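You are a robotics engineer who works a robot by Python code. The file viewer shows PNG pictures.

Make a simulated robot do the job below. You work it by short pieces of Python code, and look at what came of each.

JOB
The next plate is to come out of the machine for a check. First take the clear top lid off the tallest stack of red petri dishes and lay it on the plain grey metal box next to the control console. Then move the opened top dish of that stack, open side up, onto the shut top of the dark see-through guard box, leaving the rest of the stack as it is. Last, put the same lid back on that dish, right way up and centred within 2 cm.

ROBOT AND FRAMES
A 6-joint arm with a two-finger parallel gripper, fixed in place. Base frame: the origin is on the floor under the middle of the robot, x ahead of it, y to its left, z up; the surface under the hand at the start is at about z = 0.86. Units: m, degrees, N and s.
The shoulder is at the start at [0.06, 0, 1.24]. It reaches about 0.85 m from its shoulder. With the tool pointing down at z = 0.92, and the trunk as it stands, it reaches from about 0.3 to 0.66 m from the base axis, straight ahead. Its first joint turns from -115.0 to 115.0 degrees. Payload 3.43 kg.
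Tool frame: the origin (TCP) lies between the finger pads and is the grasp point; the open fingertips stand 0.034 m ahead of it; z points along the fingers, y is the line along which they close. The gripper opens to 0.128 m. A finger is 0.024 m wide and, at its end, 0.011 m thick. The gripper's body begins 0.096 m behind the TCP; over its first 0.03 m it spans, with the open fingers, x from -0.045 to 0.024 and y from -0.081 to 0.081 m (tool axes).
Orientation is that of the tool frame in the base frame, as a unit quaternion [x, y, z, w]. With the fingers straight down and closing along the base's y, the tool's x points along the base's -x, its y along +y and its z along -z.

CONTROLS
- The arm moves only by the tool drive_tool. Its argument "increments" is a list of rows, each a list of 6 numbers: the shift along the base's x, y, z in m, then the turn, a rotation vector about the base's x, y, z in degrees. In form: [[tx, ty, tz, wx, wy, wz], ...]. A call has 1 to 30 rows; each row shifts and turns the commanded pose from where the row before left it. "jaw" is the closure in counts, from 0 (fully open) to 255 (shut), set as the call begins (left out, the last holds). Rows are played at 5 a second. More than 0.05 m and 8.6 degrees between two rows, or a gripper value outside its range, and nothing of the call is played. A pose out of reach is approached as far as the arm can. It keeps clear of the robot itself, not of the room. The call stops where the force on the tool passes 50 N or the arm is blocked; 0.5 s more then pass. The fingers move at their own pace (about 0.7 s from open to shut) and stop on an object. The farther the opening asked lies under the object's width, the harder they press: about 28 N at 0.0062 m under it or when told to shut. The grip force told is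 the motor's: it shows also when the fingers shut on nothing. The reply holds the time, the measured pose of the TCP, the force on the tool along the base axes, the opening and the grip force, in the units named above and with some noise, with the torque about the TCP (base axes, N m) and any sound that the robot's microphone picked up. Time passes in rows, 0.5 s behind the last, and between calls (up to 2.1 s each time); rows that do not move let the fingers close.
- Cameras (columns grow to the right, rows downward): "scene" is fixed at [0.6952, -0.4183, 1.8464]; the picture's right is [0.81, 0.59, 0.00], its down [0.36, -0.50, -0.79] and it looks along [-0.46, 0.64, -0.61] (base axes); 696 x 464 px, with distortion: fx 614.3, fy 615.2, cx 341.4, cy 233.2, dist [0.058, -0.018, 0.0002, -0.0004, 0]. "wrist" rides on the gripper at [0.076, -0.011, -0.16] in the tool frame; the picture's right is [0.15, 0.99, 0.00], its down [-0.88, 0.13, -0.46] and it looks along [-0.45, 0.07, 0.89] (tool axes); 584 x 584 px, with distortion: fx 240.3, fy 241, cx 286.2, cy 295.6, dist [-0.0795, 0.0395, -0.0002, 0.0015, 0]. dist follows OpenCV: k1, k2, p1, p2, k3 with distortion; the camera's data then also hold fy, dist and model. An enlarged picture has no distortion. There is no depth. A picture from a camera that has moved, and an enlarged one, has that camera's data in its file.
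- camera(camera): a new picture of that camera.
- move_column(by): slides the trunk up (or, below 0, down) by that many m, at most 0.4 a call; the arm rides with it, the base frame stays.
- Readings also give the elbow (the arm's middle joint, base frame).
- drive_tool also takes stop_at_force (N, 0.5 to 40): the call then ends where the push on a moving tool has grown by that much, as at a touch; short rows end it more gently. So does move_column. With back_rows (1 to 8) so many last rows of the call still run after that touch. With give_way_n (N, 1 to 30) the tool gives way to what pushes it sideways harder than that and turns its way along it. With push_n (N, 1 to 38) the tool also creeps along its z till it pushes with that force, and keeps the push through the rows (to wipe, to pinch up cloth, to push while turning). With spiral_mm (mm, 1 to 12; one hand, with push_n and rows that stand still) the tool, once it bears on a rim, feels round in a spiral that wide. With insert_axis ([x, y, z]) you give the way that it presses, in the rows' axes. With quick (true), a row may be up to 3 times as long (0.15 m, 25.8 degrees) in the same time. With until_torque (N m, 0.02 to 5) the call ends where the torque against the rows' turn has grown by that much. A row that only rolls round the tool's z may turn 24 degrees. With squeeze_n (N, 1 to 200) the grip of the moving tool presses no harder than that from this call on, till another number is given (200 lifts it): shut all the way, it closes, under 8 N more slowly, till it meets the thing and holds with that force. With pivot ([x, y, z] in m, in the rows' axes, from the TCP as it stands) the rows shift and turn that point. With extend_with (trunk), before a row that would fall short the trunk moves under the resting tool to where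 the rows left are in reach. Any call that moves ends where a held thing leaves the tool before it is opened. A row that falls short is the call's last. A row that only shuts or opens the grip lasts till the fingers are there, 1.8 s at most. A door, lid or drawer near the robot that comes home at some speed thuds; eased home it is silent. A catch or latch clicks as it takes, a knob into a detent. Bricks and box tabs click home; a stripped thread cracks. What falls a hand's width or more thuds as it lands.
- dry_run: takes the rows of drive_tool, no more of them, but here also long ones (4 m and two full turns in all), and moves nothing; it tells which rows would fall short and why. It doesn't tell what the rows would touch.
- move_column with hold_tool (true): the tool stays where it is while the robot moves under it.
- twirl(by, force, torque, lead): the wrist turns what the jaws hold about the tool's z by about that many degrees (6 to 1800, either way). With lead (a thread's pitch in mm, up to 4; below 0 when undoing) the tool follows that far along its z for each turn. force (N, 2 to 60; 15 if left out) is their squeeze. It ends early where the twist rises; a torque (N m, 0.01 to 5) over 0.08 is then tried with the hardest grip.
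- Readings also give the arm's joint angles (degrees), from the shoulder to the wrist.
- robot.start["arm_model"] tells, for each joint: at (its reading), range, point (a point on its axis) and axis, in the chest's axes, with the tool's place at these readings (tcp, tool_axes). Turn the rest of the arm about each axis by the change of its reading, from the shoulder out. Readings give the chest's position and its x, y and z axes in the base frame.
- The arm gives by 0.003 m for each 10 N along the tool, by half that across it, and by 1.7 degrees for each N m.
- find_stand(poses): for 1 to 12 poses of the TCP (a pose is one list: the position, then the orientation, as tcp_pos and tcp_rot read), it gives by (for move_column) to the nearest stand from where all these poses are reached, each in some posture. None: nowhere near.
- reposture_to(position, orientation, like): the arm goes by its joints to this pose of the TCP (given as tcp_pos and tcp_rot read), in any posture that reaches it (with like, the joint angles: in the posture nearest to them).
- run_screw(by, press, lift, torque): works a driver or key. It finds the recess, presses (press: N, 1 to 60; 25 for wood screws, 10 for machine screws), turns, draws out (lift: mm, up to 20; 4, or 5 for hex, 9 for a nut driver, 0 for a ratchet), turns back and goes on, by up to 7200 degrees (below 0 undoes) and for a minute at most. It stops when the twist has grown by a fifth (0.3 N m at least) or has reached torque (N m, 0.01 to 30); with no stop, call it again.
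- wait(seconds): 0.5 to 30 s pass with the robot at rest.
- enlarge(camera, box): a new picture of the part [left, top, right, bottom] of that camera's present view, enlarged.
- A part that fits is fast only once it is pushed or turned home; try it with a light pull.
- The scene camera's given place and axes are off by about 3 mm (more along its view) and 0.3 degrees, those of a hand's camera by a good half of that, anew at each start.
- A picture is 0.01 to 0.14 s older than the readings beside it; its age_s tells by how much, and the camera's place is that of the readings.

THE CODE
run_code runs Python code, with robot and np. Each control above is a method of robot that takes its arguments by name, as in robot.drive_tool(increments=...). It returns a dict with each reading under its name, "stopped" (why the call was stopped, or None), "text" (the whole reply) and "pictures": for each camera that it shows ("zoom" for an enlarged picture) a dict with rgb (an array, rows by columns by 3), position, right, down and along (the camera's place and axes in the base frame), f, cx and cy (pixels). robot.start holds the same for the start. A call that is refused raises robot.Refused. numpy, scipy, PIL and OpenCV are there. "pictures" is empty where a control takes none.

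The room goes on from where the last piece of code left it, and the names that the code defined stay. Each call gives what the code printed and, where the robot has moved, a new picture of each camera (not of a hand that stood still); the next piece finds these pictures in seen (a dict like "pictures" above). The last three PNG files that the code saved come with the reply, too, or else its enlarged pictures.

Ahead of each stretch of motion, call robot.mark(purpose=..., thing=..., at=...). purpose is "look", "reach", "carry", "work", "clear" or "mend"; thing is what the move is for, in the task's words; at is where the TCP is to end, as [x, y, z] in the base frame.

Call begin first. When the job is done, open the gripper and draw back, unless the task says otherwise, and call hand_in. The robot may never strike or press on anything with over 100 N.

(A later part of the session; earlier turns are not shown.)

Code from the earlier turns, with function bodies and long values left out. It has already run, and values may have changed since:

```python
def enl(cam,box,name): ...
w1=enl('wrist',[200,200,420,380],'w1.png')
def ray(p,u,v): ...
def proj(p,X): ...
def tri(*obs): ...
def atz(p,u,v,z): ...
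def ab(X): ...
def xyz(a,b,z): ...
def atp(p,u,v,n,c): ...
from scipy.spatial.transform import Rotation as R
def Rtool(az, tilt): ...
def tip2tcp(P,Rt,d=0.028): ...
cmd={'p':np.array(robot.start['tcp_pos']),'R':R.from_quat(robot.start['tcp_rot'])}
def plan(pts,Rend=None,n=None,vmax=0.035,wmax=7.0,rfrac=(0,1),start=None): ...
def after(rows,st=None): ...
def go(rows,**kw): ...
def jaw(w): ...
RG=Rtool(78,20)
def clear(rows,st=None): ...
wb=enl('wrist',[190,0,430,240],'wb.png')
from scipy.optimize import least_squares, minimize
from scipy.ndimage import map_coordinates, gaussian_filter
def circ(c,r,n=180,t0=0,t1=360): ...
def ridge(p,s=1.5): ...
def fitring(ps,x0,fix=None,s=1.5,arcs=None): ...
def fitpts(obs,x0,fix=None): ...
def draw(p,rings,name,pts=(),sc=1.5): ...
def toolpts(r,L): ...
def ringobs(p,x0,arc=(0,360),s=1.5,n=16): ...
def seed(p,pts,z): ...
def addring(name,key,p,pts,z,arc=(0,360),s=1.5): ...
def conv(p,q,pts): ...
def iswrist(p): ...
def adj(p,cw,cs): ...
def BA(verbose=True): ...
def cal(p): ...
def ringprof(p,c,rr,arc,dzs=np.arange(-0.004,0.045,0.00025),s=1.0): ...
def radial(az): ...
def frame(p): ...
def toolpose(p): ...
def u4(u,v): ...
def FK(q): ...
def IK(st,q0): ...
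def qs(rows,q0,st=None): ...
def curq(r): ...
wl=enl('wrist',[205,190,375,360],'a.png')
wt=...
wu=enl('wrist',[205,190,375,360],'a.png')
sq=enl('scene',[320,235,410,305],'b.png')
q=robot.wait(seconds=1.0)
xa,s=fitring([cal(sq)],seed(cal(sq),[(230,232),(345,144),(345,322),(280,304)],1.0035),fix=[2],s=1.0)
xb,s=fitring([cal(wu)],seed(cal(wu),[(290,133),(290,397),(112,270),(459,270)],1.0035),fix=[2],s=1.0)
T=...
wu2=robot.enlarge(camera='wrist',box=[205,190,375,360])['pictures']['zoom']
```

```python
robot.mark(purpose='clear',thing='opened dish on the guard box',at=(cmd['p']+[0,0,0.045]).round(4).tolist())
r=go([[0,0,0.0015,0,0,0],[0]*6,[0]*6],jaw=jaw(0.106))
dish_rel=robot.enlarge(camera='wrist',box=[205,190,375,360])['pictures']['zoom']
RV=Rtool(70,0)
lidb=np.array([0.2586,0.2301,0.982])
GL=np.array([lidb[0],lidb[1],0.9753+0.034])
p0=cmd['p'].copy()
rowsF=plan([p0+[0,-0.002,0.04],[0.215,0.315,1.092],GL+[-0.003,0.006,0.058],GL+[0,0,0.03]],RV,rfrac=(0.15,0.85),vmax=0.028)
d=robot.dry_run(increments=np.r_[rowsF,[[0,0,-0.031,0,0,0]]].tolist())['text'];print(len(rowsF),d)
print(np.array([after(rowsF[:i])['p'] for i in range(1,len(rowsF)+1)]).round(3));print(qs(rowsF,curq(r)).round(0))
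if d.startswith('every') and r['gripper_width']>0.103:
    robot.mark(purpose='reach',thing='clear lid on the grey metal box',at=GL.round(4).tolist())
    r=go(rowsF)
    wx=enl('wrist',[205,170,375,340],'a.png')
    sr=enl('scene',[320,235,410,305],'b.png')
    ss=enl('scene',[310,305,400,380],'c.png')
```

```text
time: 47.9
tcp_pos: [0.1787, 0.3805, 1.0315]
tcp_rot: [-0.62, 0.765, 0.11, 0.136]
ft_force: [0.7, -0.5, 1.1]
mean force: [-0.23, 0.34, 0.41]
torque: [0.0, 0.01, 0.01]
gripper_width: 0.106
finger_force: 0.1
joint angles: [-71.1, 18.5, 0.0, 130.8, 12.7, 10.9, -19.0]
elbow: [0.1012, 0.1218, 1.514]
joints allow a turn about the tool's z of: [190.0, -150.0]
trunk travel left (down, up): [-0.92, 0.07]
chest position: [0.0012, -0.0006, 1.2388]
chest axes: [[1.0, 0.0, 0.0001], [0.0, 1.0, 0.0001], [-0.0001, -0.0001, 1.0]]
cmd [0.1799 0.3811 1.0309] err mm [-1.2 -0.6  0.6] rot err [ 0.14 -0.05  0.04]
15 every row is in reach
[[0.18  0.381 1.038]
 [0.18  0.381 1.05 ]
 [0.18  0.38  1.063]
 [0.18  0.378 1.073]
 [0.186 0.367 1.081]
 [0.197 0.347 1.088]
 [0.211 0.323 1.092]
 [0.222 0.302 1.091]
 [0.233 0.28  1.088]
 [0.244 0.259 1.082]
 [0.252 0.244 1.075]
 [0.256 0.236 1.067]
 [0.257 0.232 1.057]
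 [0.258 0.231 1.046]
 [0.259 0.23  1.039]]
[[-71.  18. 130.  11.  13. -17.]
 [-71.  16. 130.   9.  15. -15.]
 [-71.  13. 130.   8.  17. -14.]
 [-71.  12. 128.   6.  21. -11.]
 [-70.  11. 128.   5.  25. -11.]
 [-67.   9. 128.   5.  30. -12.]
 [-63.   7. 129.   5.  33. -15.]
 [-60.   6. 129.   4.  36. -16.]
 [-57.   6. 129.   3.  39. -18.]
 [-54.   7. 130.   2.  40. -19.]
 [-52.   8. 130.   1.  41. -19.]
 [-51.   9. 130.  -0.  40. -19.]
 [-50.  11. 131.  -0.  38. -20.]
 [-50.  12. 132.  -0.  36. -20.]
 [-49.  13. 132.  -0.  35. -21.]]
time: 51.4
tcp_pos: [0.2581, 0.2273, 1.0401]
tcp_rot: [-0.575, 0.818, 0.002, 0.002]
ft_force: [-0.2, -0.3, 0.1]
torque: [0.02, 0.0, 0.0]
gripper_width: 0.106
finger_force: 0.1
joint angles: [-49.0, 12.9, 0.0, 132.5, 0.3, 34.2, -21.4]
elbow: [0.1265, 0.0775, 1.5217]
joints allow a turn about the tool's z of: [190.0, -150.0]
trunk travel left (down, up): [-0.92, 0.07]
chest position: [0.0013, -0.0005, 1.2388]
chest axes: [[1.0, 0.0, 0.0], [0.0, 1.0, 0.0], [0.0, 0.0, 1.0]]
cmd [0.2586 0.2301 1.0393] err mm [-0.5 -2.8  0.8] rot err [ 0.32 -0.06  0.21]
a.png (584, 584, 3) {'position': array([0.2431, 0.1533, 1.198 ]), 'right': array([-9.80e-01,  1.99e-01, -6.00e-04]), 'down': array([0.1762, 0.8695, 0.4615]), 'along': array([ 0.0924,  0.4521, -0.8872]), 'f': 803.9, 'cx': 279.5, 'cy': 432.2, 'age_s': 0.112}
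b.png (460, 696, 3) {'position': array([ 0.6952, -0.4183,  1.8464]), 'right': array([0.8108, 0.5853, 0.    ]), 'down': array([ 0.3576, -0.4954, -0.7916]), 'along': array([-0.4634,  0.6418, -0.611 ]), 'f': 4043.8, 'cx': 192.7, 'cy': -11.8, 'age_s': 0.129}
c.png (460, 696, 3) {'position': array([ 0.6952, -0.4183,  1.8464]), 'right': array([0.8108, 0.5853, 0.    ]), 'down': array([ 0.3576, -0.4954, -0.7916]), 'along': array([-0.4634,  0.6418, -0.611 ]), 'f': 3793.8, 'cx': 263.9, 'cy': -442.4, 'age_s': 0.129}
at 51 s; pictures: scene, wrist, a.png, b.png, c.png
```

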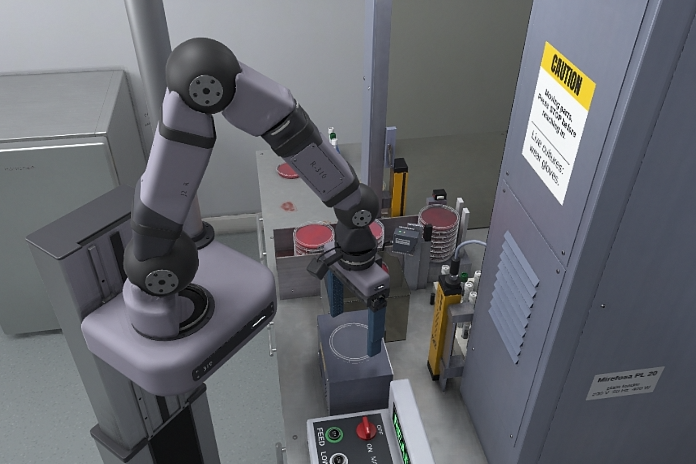

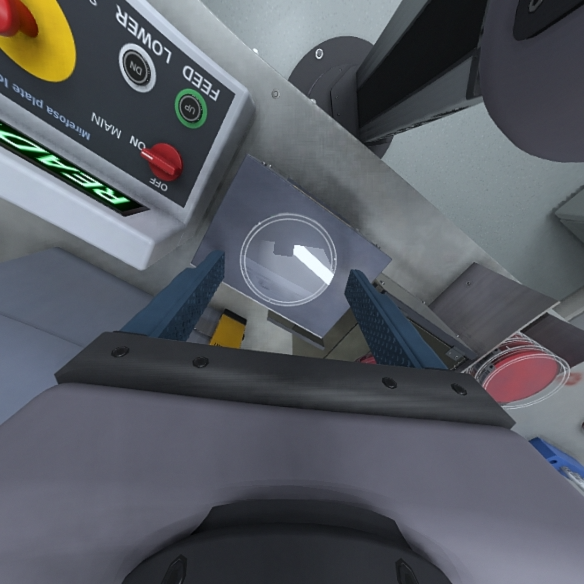

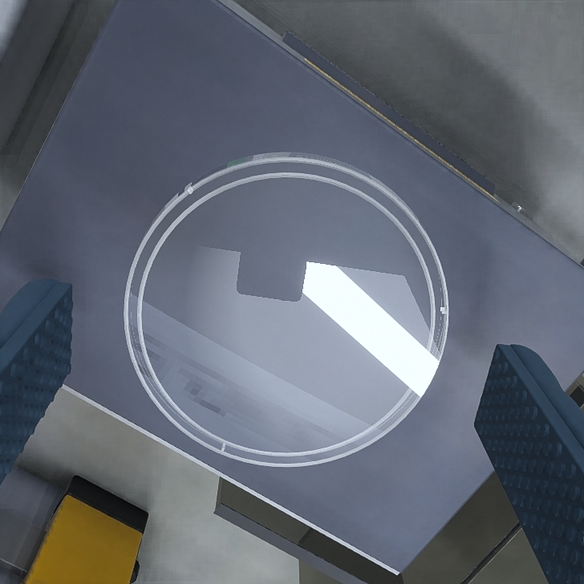

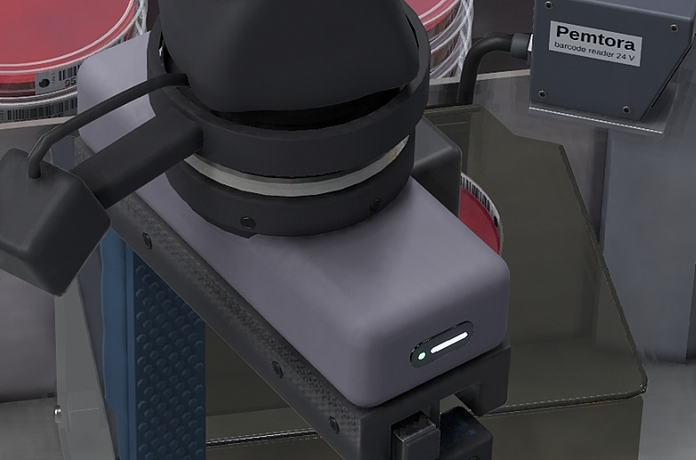

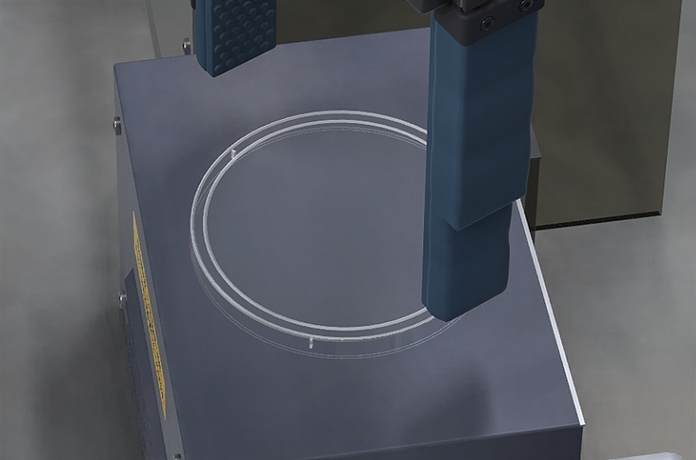

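```python
def intool(p,X):
    t=toolpose(p);return R.from_quat(t['tcp_rot']).inv().apply(np.array(X[:3])-t['tcp_pos']).round(4)
sd0=seed(cal(wx),[(287,158),(287,464),(126,310),(446,312)],0.982)
for z in (0.980,0.982,0.984):
    x,s=fitring([cal(wx)],[*sd0[:2],z,sd0[3]],fix=[2],s=1.2);print(x,s,intool(wx,x))
x,s=fitring([cal(wx)],[*sd0[:3],0.0454],fix=[3],s=1.2);print('r fixed',x,s,intool(wx,x),toolpose(wx)['tcp_pos'])
print(proj(cal(ss),toolpts(r,[[0.0117,0.054,0.034],[-0.0117,0.054,0.034]])))
xr,s=fitring([cal(dish_rel)],seed(cal(dish_rel),[(290,133),(290,397),(112,270),(459,270)],1.0055),fix=[2],s=1.0);print('dish',xr,s)
```

```text
[0.2579 0.2305 0.98   0.0459] 36.7 [-0.0001  0.0012  0.0586]
[0.2578 0.2298 0.982  0.0455] 36.7 [0.0006 0.0011 0.0566]
[0.2576 0.2291 0.984  0.045 ] 36.7 [0.0013 0.001  0.0545]
r fixed [0.2577 0.2297 0.9823 0.0454] 36.7 [0.0007 0.0012 0.0562] [0.25894233 0.22960499 1.0385523 ]
[[204.51586643  75.27671625]
 [267.64329429  44.29326457]]
dish [0.1819 0.3885 1.0055 0.0428] 17.3
at 51 s; pictures: none, as the robot has not moved
```

```python
xg,s=fitring([cal(wl)],[*seed(cal(wl),[(290,116),(290,399),(100,250),(471,265)],0.982)[:3],0.0454],fix=[3],s=1.5);bias=intool(wl,xg);print('gripped lid in tool',bias)
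dl=intool(wx,x);dy=dl[1]-bias[1]
GL=cmd['p']+RV.apply([dl[0],dy,0.0292]);print(GL)
robot.mark(purpose='reach',thing='clear lid on the grey metal box',at=GL.round(4).tolist())
r=go(plan([GL],vmax=0.009),stop_at_force=4)
if not r['stopped']:
    r=go([[0]*6],jaw=255,squeeze_n=9)
wy=enl('wrist',[205,170,375,340],'a.png')
st=enl('scene',[310,305,400,380],'b.png')
```

```text
gripped lid in tool [ 0.0048 -0.0001  0.0266]
[0.25713899 0.22988684 1.0101    ]
time: 53.1
tcp_pos: [0.2557, 0.2286, 1.011]
tcp_rot: [-0.575, 0.818, 0.002, 0.002]
ft_force: [-0.1, -0.1, -0.6]
torque: [-0.02, 0.03, 0.0]
gripper_width: 0.106
finger_force: 0.1
joint angles: [-49.3, 17.8, 0.0, 133.7, 0.3, 28.1, -21.1]
elbow: [0.14, 0.0912, 1.5116]
joints allow a turn about the tool's z of: [190.0, -150.0]
trunk travel left (down, up): [-0.92, 0.07]
chest position: [0.0013, -0.0005, 1.2388]
chest axes: [[1.0, 0.0, 0.0], [0.0, 1.0, 0.0], [0.0, 0.0, 1.0]]
cmd [0.2571 0.2299 1.0101] err mm [-1.4 -1.3  0.9] rot err [ 0.32 -0.06  0.21]
time: 54.8
tcp_pos: [0.256, 0.2289, 1.011]
tcp_rot: [-0.574, 0.819, 0.002, 0.001]
ft_force: [0.4, 0.4, 0.0]
mean force: [-0.25, -0.14, 0.01]
torque: [0.0, 0.03, 0.03]
gripper_width: 0.0918
finger_force: 8.0
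joint angles: [-49.2, 18.0, 0.0, 133.4, 0.4, 28.4, -21.2]
elbow: [0.1421, 0.0945, 1.5104]
joints allow a turn about the tool's z of: [190.0, -150.0]
trunk travel left (down, up): [-0.92, 0.07]
chest position: [0.0014, -0.0004, 1.2388]
chest axes: [[1.0, 0.0, -0.0001], [0.0, 1.0, -0.0001], [0.0001, 0.0001, 1.0]]
cmd [0.2571 0.2299 1.0101] err mm [-1.1 -1.   0.9] rot err [0.25 0.04 0.05]
a.png (584, 584, 3) {'position': array([0.2427, 0.1535, 1.1696]), 'right': array([-0.9798,  0.1998,  0.0016]), 'down': array([0.1783, 0.8703, 0.459 ]), 'along': array([ 0.0904,  0.4501, -0.8884]), 'f': 803.9, 'cx': 279.5, 'cy': 432.2, 'age_s': 0.122}
b.png (460, 696, 3) {'position': array([ 0.6952, -0.4183,  1.8464]), 'right': array([0.8108, 0.5853, 0.    ]), 'down': array([ 0.3576, -0.4954, -0.7916]), 'along': array([-0.4634,  0.6418, -0.611 ]), 'f': 3793.8, 'cx': 263.9, 'cy': -442.4, 'age_s': 0.106}
at 55 s; pictures: scene, wrist, a.png, b.png
```

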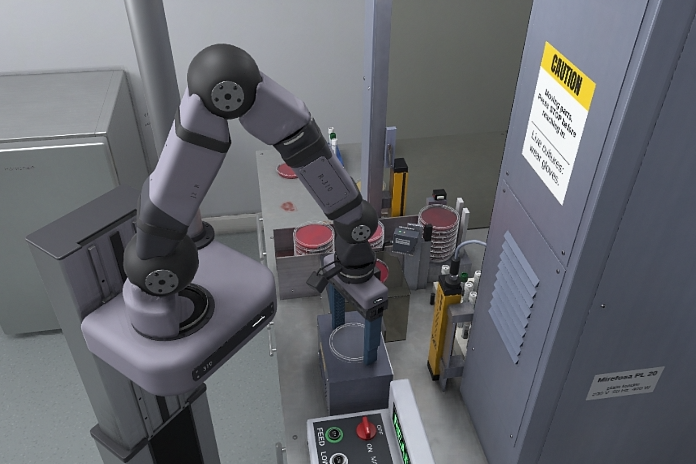

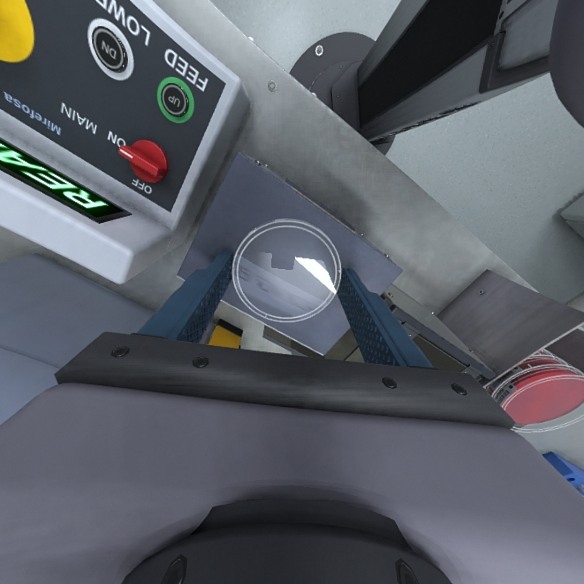

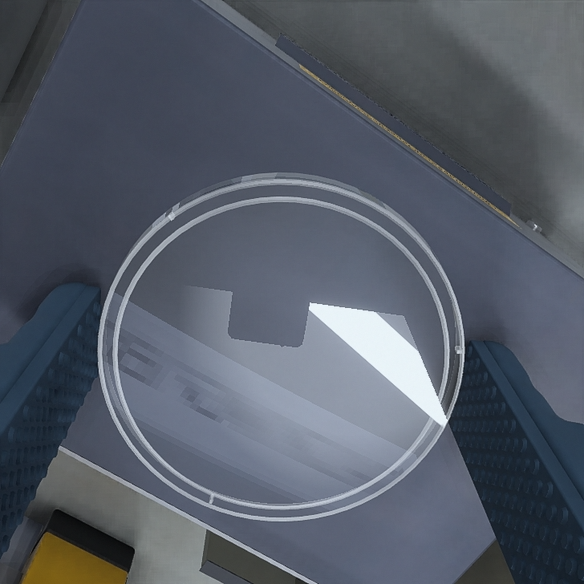

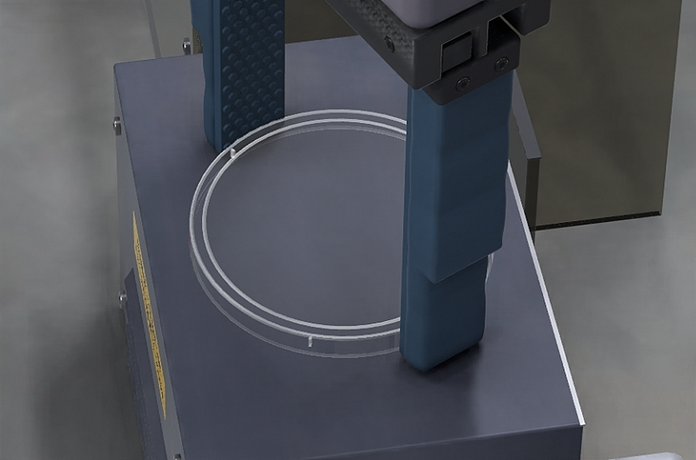

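```python
xh,s=fitring([cal(wy)],[*seed(cal(wy),[(285,182),(285,519),(100,345),(463,350)],0.982)[:3],0.0454],fix=[3],s=1.3);lt=intool(wy,xh);print('lid in tool',lt,s)
dishg=np.array([0.1820,0.3883,1.0055])
GP=dishg+[0,0,0.0012]-RV.apply(lt);print(GP)
p0=cmd['p'].copy()
rowsH=plan([p0+[0,0,0.025],p0+[-0.008,0.016,0.058],[0.215,0.318,1.08],GP+[0.005,-0.010,0.036],GP+[0,0,0.016]],vmax=0.022)
d=robot.dry_run(increments=rowsH.tolist())['text'];print(len(rowsH),d)
print(np.array([after(rowsH[:i])['p'] for i in range(1,len(rowsH)+1)]).round(3))
q=robot.wait(seconds=0.5);print(q['gripper_width'],q['finger_force'])
if d.startswith('every') and q['finger_force']>6:
    robot.mark(purpose='carry',thing='clear lid back onto the dish on the guard box',at=GP.round(4).tolist())
    r=go(rowsH)
    wz=enl('wrist',[220,200,355,335],'a.png')
    su=enl('scene',[325,230,415,305],'b.png')
```

```text
lid in tool [ 0.     -0.0002  0.0266] 37.5
[0.18181206 0.3883684  1.0333    ]
17 every row is in reach
[[0.257 0.23  1.015]
 [0.257 0.23  1.023]
 [0.257 0.23  1.034]
 [0.256 0.232 1.047]
 [0.252 0.24  1.062]
 [0.247 0.25  1.07 ]
 [0.24  0.264 1.074]
 [0.232 0.283 1.077]
 [0.222 0.302 1.079]
 [0.214 0.32  1.08 ]
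 [0.205 0.339 1.079]
 [0.198 0.356 1.076]
 [0.191 0.369 1.073]
 [0.187 0.378 1.069]
 [0.184 0.383 1.063]
 [0.183 0.387 1.055]
 [0.182 0.388 1.049]]
0.0918 7.8
time: 59.1
tcp_pos: [0.1815, 0.3879, 1.0505]
tcp_rot: [-0.574, 0.819, 0.0, 0.001]
ft_force: [0.8, 0.2, -0.3]
torque: [-0.05, 0.0, -0.01]
gripper_width: 0.0918
finger_force: 8.0
joint angles: [-72.7, 26.9, 0.0, 107.7, -0.1, 45.4, 2.8]
elbow: [0.1093, 0.1575, 1.4882]
joints allow a turn about the tool's z of: [170.0, -170.0]
trunk travel left (down, up): [-0.92, 0.07]
chest position: [0.0013, -0.0005, 1.2388]
chest axes: [[1.0, 0.0, 0.0], [0.0, 1.0, 0.0], [0.0, 0.0, 1.0]]
cmd [0.1818 0.3884 1.0493] err mm [-0.3 -0.5  1.2] rot err [ 0.07 -0.09  0.05]
a.png (584, 584, 3) {'position': array([0.1648, 0.3139, 1.2108]), 'right': array([-0.9799,  0.1996, -0.0026]), 'down': array([0.1765, 0.872 , 0.4566]), 'along': array([ 0.0933,  0.447 , -0.8897]), 'f': 1022.2, 'cx': 286.8, 'cy': 413.8, 'age_s': 0.115}
b.png (460, 696, 3) {'position': array([ 0.6952, -0.4183,  1.8464]), 'right': array([0.8108, 0.5853, 0.    ]), 'down': array([ 0.3576, -0.4954, -0.7916]), 'along': array([-0.4634,  0.6418, -0.611 ]), 'f': 3773.3, 'cx': 172.3, 'cy': 19.8, 'age_s': 0.132}
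at 59 s; pictures: scene, wrist, a.png, b.png
```

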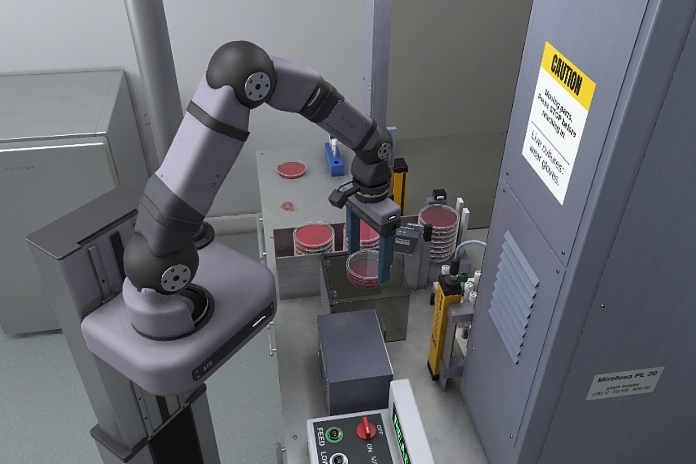

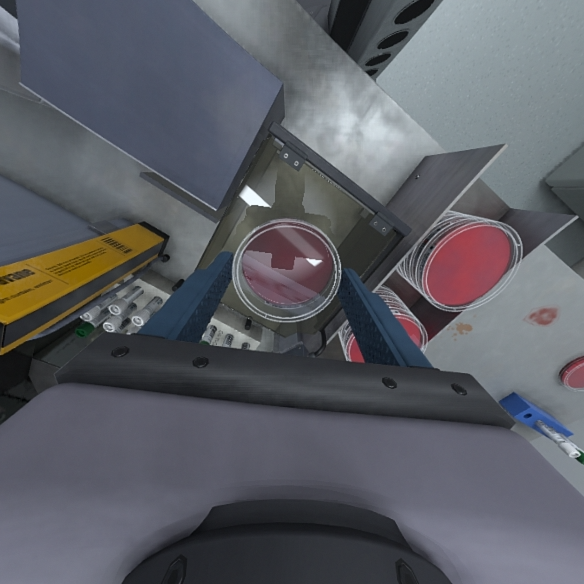

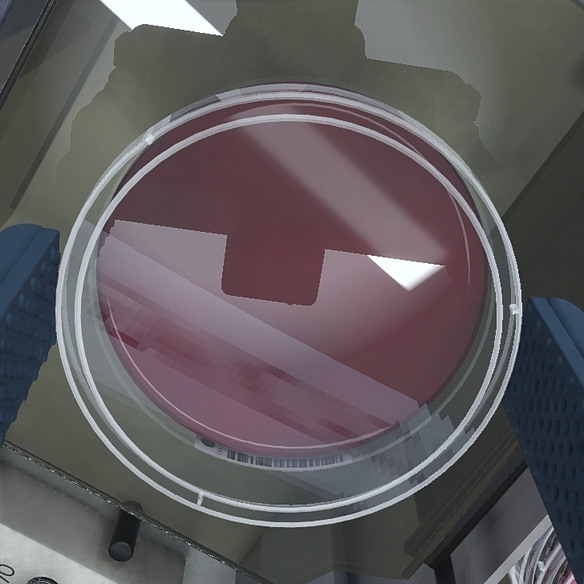

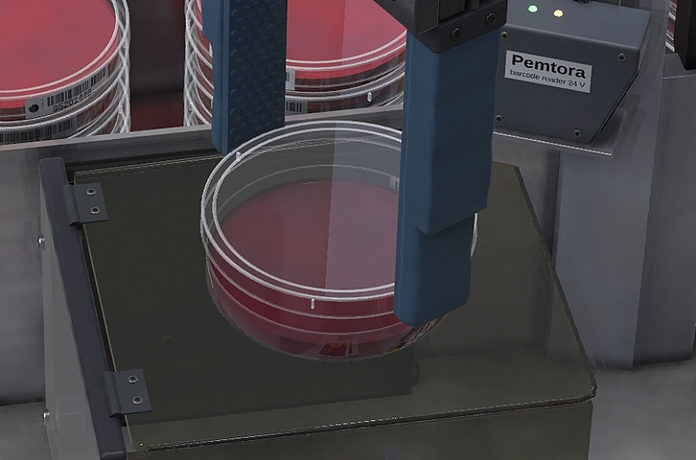

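```python
xl_w,s=fitring([cal(wz)],[*seed(cal(wz),[(288,97),(288,524),(59,305),(520,310)],1.024)[:3],0.0454],fix=[3],s=1.5);print('lid wrist',xl_w,s,intool(wz,xl_w))
sv=robot.enlarge(camera='scene',box=[338,243,398,293])['pictures']['zoom']
xl_s,s=fitring([cal(sv)],seed(cal(su),[(202,210),(340,123),(340,299),(470,240)],xl_w[2]),fix=[2],s=1.5);print('lid scene',xl_s,s)
def gridfit(p,x0,s,arcs=None,rng=0.003):
    best=[]
    for dx in np.arange(-rng,rng+1e-6,0.001):
        for dy in np.arange(-rng,rng+1e-6,0.001):
            best.append(fitring_fast(p,np.array(x0)+[dx,dy,0,0],s,arcs))
    return best
def scoremap(p,z,r_,c,s,arc=(0,360),rng=0.004,cap=12):
    I=ridge(p,s);g=np.arange(-rng,rng+1e-9,0.0002);M=np.zeros((len(g),len(g)))
    for i,dx in enumerate(g):
        for j,dy in enumerate(g):
            uv=proj(p,circ([c[0]+dx,c[1]+dy,z],r_,200,*arc));M[i,j]=np.clip(map_coordinates(I,[uv[:,1],uv[:,0]],order=1),-cap,cap).mean()
    i,j=np.unravel_index(M.argmax(),M.shape);return np.array([c[0]+g[i],c[1]+g[j],z,r_]).round(4),round(M.max(),2)
for z in (1.0045,1.0055,1.0065):
    a1=scoremap(cal(wz),z,0.0426,dishg,1.0);a2=scoremap(cal(sv),z,0.0426,dishg,1.3);print(z,'dish wrist',a1,'scene',a2)
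a1=scoremap(cal(wz),1.0055,0.0426,dishg,1.0)[0];a2=scoremap(cal(sv),1.0055,0.0426,dishg,1.3)[0]
draw(cal(wz),[xl_w,a1],'a.png',sc=2);draw(cal(sv),[xl_s,a2],'b.png',sc=2)
```

```text
lid wrist [0.181  0.3893 1.0246 0.0454] 39.4 [-0.     -0.0001  0.0263]
lid scene [0.1851 0.3854 1.0246 0.0452] 25.5
1.0045 dish wrist (array([0.1798, 0.3899, 1.0045, 0.0426]), np.float64(5.12)) scene (array([0.1822, 0.3871, 1.0045, 0.0426]), np.float64(6.58))
1.0055 dish wrist (array([0.1802, 0.3895, 1.0055, 0.0426]), np.float64(5.47)) scene (array([0.183 , 0.3861, 1.0055, 0.0426]), np.float64(6.58))
1.0065 dish wrist (array([0.1802, 0.3883, 1.0065, 0.0426]), np.float64(6.79)) scene (array([0.1836, 0.3851, 1.0065, 0.0426]), np.float64(6.61))
at 59 s; pictures: a.png, b.png
```

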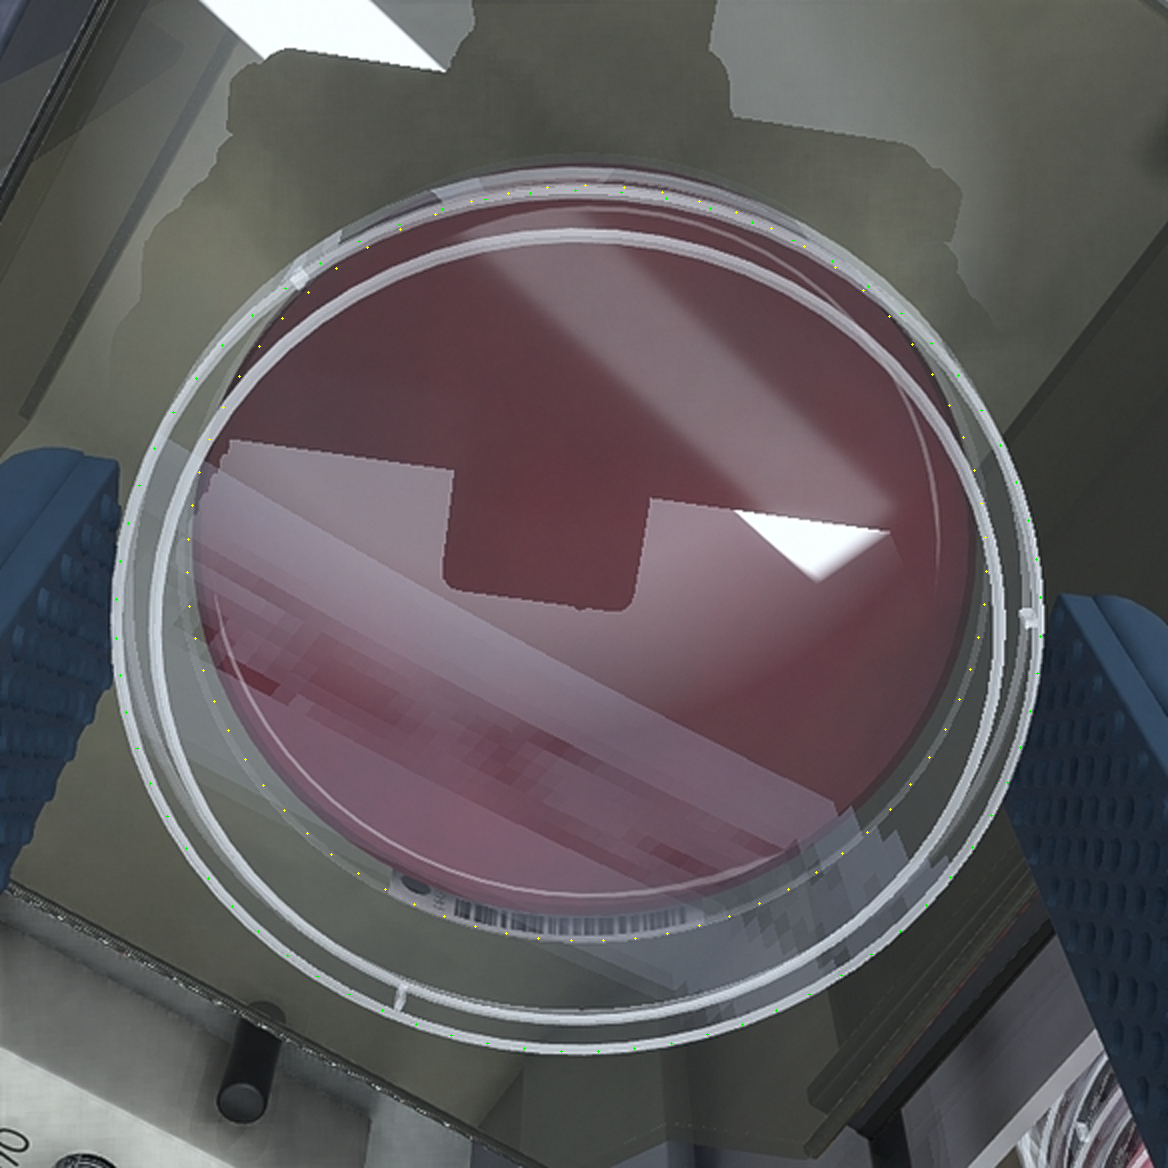

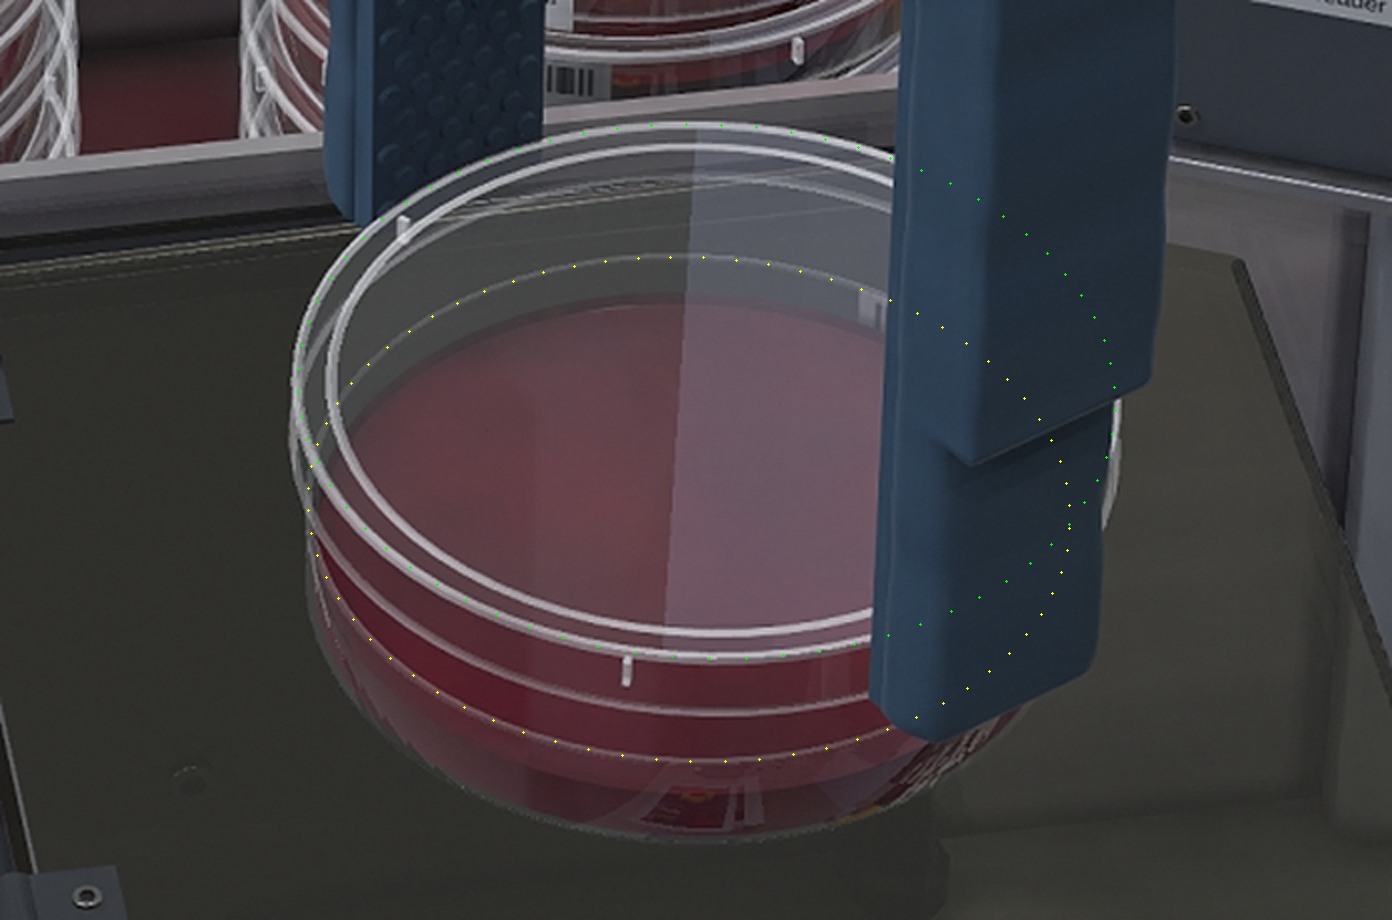

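```python
Iw=ridge(wz,1.0);Is_=ridge(sv,1.3);cwz=cal(wz);csv=cal(sv)
def sc2(d,rr=0.0426):
    a=proj(cwz,circ(xl_w[:3]+d*1e-3,rr,240,-30,200));b=proj(csv,circ(xl_s[:3]+d*1e-3,rr,240,70,320))
    f=lambda I,uv:np.clip(map_coordinates(I,[uv[:,1],uv[:,0]],order=1),-12,12).mean()
    return f(Iw,a),f(Is_,b)
res=[]
for d0 in ([-0.9,-1.3,-17],[-1,-0.5,-18],[-1.5,0.3,-19],[-0.5,-2,-16]):
    o=minimize(lambda d:-sum(sc2(d)),np.array(d0,float),method='Nelder-Mead',options=dict(initial_simplex=np.array(d0)+np.r_[np.zeros((1,3)),np.eye(3)*0.3]));res.append((o.fun,o.x));print(o.x.round(2),np.round(sc2(o.x),2))
dbest=min(res,key=lambda t:t[0])[1]*1e-3
```

```text
[ -0.79  -1.18 -17.08] [8.39 8.88]
[ -0.79  -1.18 -17.08] [8.39 8.88]
[ -0.79  -1.18 -17.08] [8.39 8.88]
[ -0.79  -1.18 -17.08] [8.39 8.88]
at 59 s; pictures: none, as the robot has not moved
```

```python
r=go(plan([cmd['p']+[dbest[0],dbest[1],-0.0062]],n=3))
def align(d0):
    global wz2,sv2
    wz2=robot.enlarge(camera='wrist',box=[220,200,355,335])['pictures']['zoom'];sv2=robot.enlarge(camera='scene',box=[338,243,398,293])['pictures']['zoom']
    cw_,cs_=cal(wz2),cal(sv2);t=toolpose(wz2);c0=toolpts(t,[0,-0.0001,0.0263])
    lw,s1=fitring([cw_],[*c0,0.0454],fix=[3],s=1.5)
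    ls,s2=scoremap(cs_,lw[2],0.0453,lw[:2]+(xl_s[:2]-xl_w[:2]),1.5,rng=0.003,cap=40);ls,s2=fitring([cs_],ls,fix=[2],s=1.5)
    Iw=ridge(wz2,1.0);Is_=ridge(sv2,1.3)
    f=lambda I,uv:np.clip(map_coordinates(I,[uv[:,1],uv[:,0]],order=1),-12,12).mean()
    sc=lambda d:(f(Iw,proj(cw_,circ(lw[:3]+d*1e-3,0.0426,240,-30,200))),f(Is_,proj(cs_,circ(ls[:3]+d*1e-3,0.0426,240,70,320))))
    res=[]
    for dd in ([0,0,0],[1,0,0],[-1,0,0],[0,1,0],[0,-1,0],[0,0,1],[0,0,-1]):
        x0=np.array(d0,float)+dd;o=minimize(lambda d:-sum(sc(d)),x0,method='Nelder-Mead',options=dict(initial_simplex=x0+np.r_[np.zeros((1,3)),np.eye(3)*0.3]));res.append((o.fun,o.x))
    res.sort(key=lambda t:t[0]);print(lw,s1,ls,s2,[(round(a,1),b.round(2)) for a,b in res[:4]])
    d=res[0][1]*1e-3
    draw(cw_,[lw,[*(lw[:3]+d),0.0426]],'a.png',sc=1.7);draw(cs_,[ls,[*(ls[:3]+d),0.0426]],'b.png',sc=1.7)
    return d
d2=align([0,0,-10.9])
```

```text
time: 59.9
tcp_pos: [0.1808, 0.3865, 1.0444]
tcp_rot: [-0.574, 0.819, 0.0, 0.001]
ft_force: [0.5, -0.5, -0.1]
torque: [-0.03, 0.02, 0.0]
gripper_width: 0.0918
finger_force: 7.7
joint angles: [-72.7, 27.4, 0.0, 108.3, -0.1, 44.2, 2.8]
elbow: [0.1089, 0.161, 1.4877]
joints allow a turn about the tool's z of: [170.0, -170.0]
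trunk travel left (down, up): [-0.92, 0.07]
chest position: [0.0013, -0.0005, 1.2388]
chest axes: [[1.0, 0.0, 0.0], [0.0, 1.0, 0.0], [0.0, 0.0, 1.0]]
cmd [0.181  0.3872 1.0431] err mm [-0.2 -0.7  1.3] rot err [ 0.07 -0.09  0.05]
[0.1808 0.3881 1.017  0.0454] 38.8 [0.1835 0.3862 1.017  0.0453] 26.0 [(np.float64(-15.3), array([ -0.23,  -0.62, -10.99])), (np.float64(-15.3), array([ -0.23,  -0.62, -10.99])), (np.float64(-15.3), array([ -0.23,  -0.62, -10.99])), (np.float64(-15.3), array([ -0.23,  -0.62, -10.99]))]
at 60 s; pictures: scene, wrist, a.png, b.png
```

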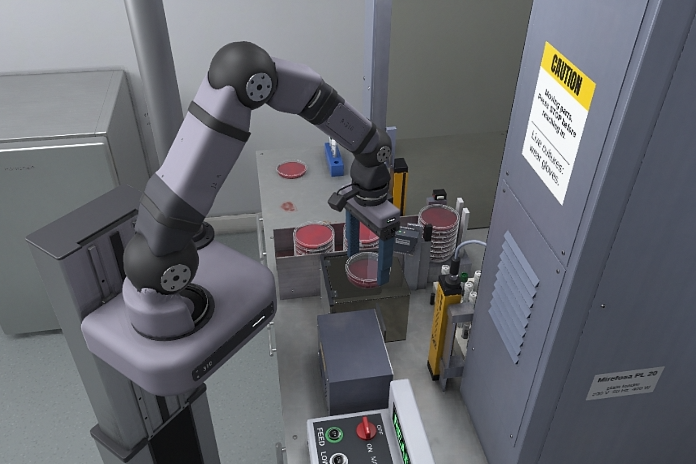

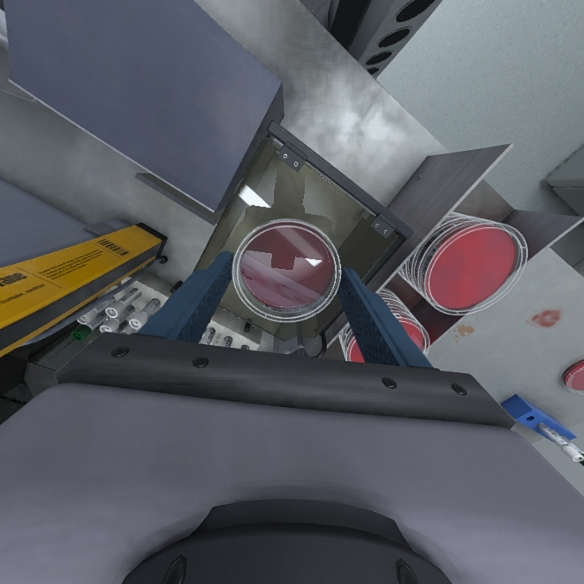

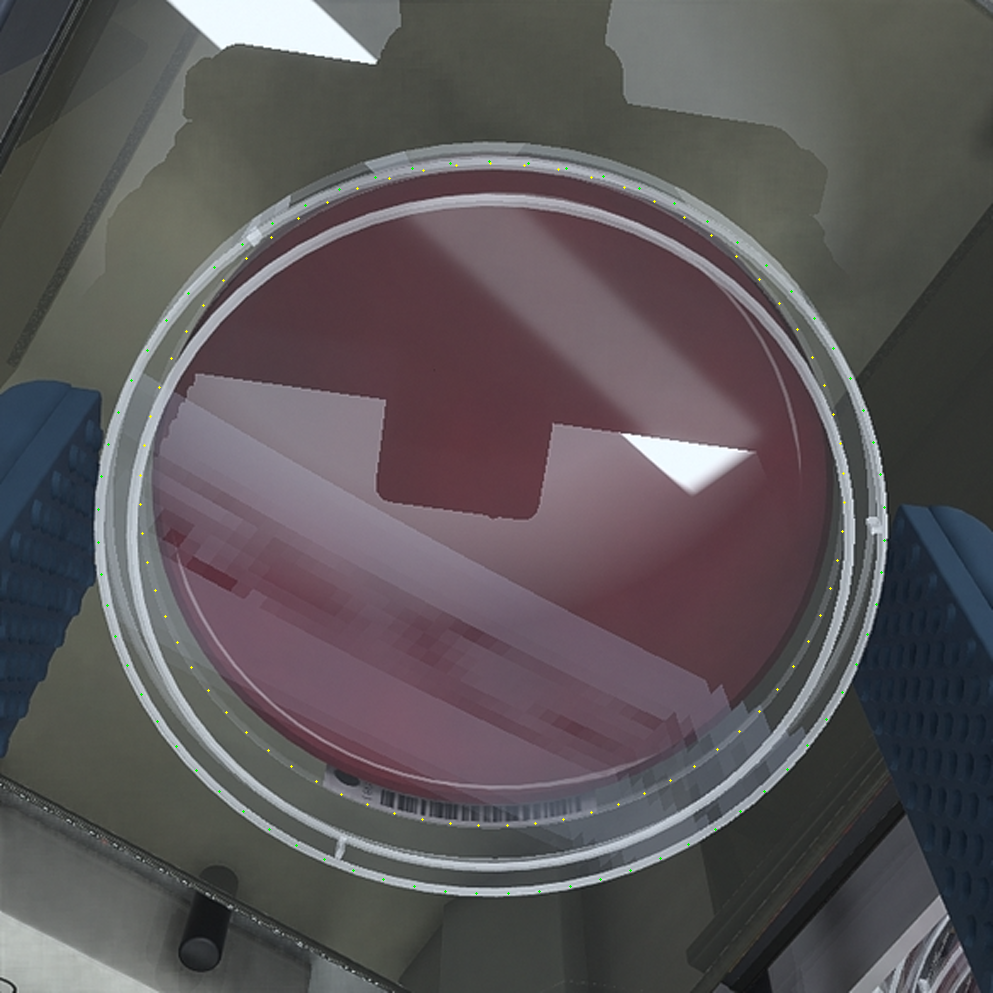

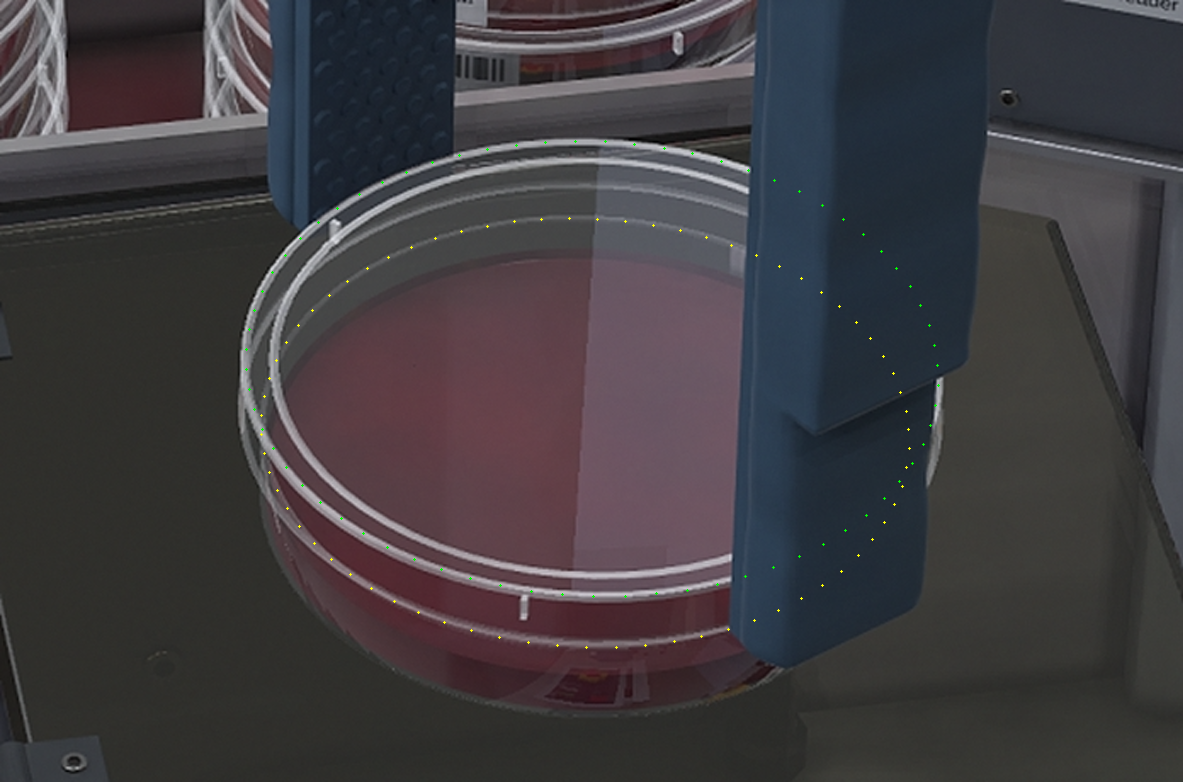

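```python
pS=cmd['p'].copy()
rows=[[-0.0002,-0.0005,-0.001,0,0,0]]+[[0,0,-d,0,0,0] for d in (0.0015,0.002,0.002,0.0015,0.001,0.001,0.001,0.001)]
r=go(rows,stop_at_force=3.0)
print('went down',pS[2]+0.0013-r['tcp_pos'][2])
d3=align([0,0,-1.5])
```

```text
time: 62.2
tcp_pos: [0.1798, 0.3872, 1.0354]
tcp_rot: [-0.574, 0.819, 0.001, 0.0]
ft_force: [0.3, -0.4, 1.9]
torque: [0.0, 0.04, 0.03]
gripper_width: 0.0918
finger_force: 8.0
joint angles: [-72.7, 28.5, 0.0, 108.6, 0.0, 42.9, 2.7]
elbow: [0.1115, 0.1652, 1.4833]
joints allow a turn about the tool's z of: [170.0, -170.0]
trunk travel left (down, up): [-0.92, 0.07]
chest position: [0.0012, -0.0006, 1.2388]
chest axes: [[1.0, 0.0, 0.0001], [0.0, 1.0, 0.0001], [-0.0001, -0.0001, 1.0]]
stopped in row 9: the force on the tool changed by as much as was asked; the commanded pose now lies on the row's line, as far along as the tool got
cmd [0.1808 0.3867 1.0311] err mm [-1.   0.5  4.3] rot err [0.09 0.07 0.05]
STOPPED stopped in row 9: the force on the tool changed by as much as was asked; the commanded pose now lies on the row's line, as far along as the tool got
went down 0.009000000000000119
[0.1817 0.3873 1.0082 0.0454] 38.1 [0.1838 0.3855 1.0082 0.0454] 25.9 [(np.float64(-10.7), array([ 0.65, -1.66, -0.19])), (np.float64(-10.7), array([ 0.65, -1.66, -0.19])), (np.float64(-10.5), array([-0.39, -0.12, -1.8 ])), (np.float64(-10.5), array([-0.39, -0.12, -1.8 ]))]
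at 62 s; pictures: scene, wrist, a.png, b.png
```

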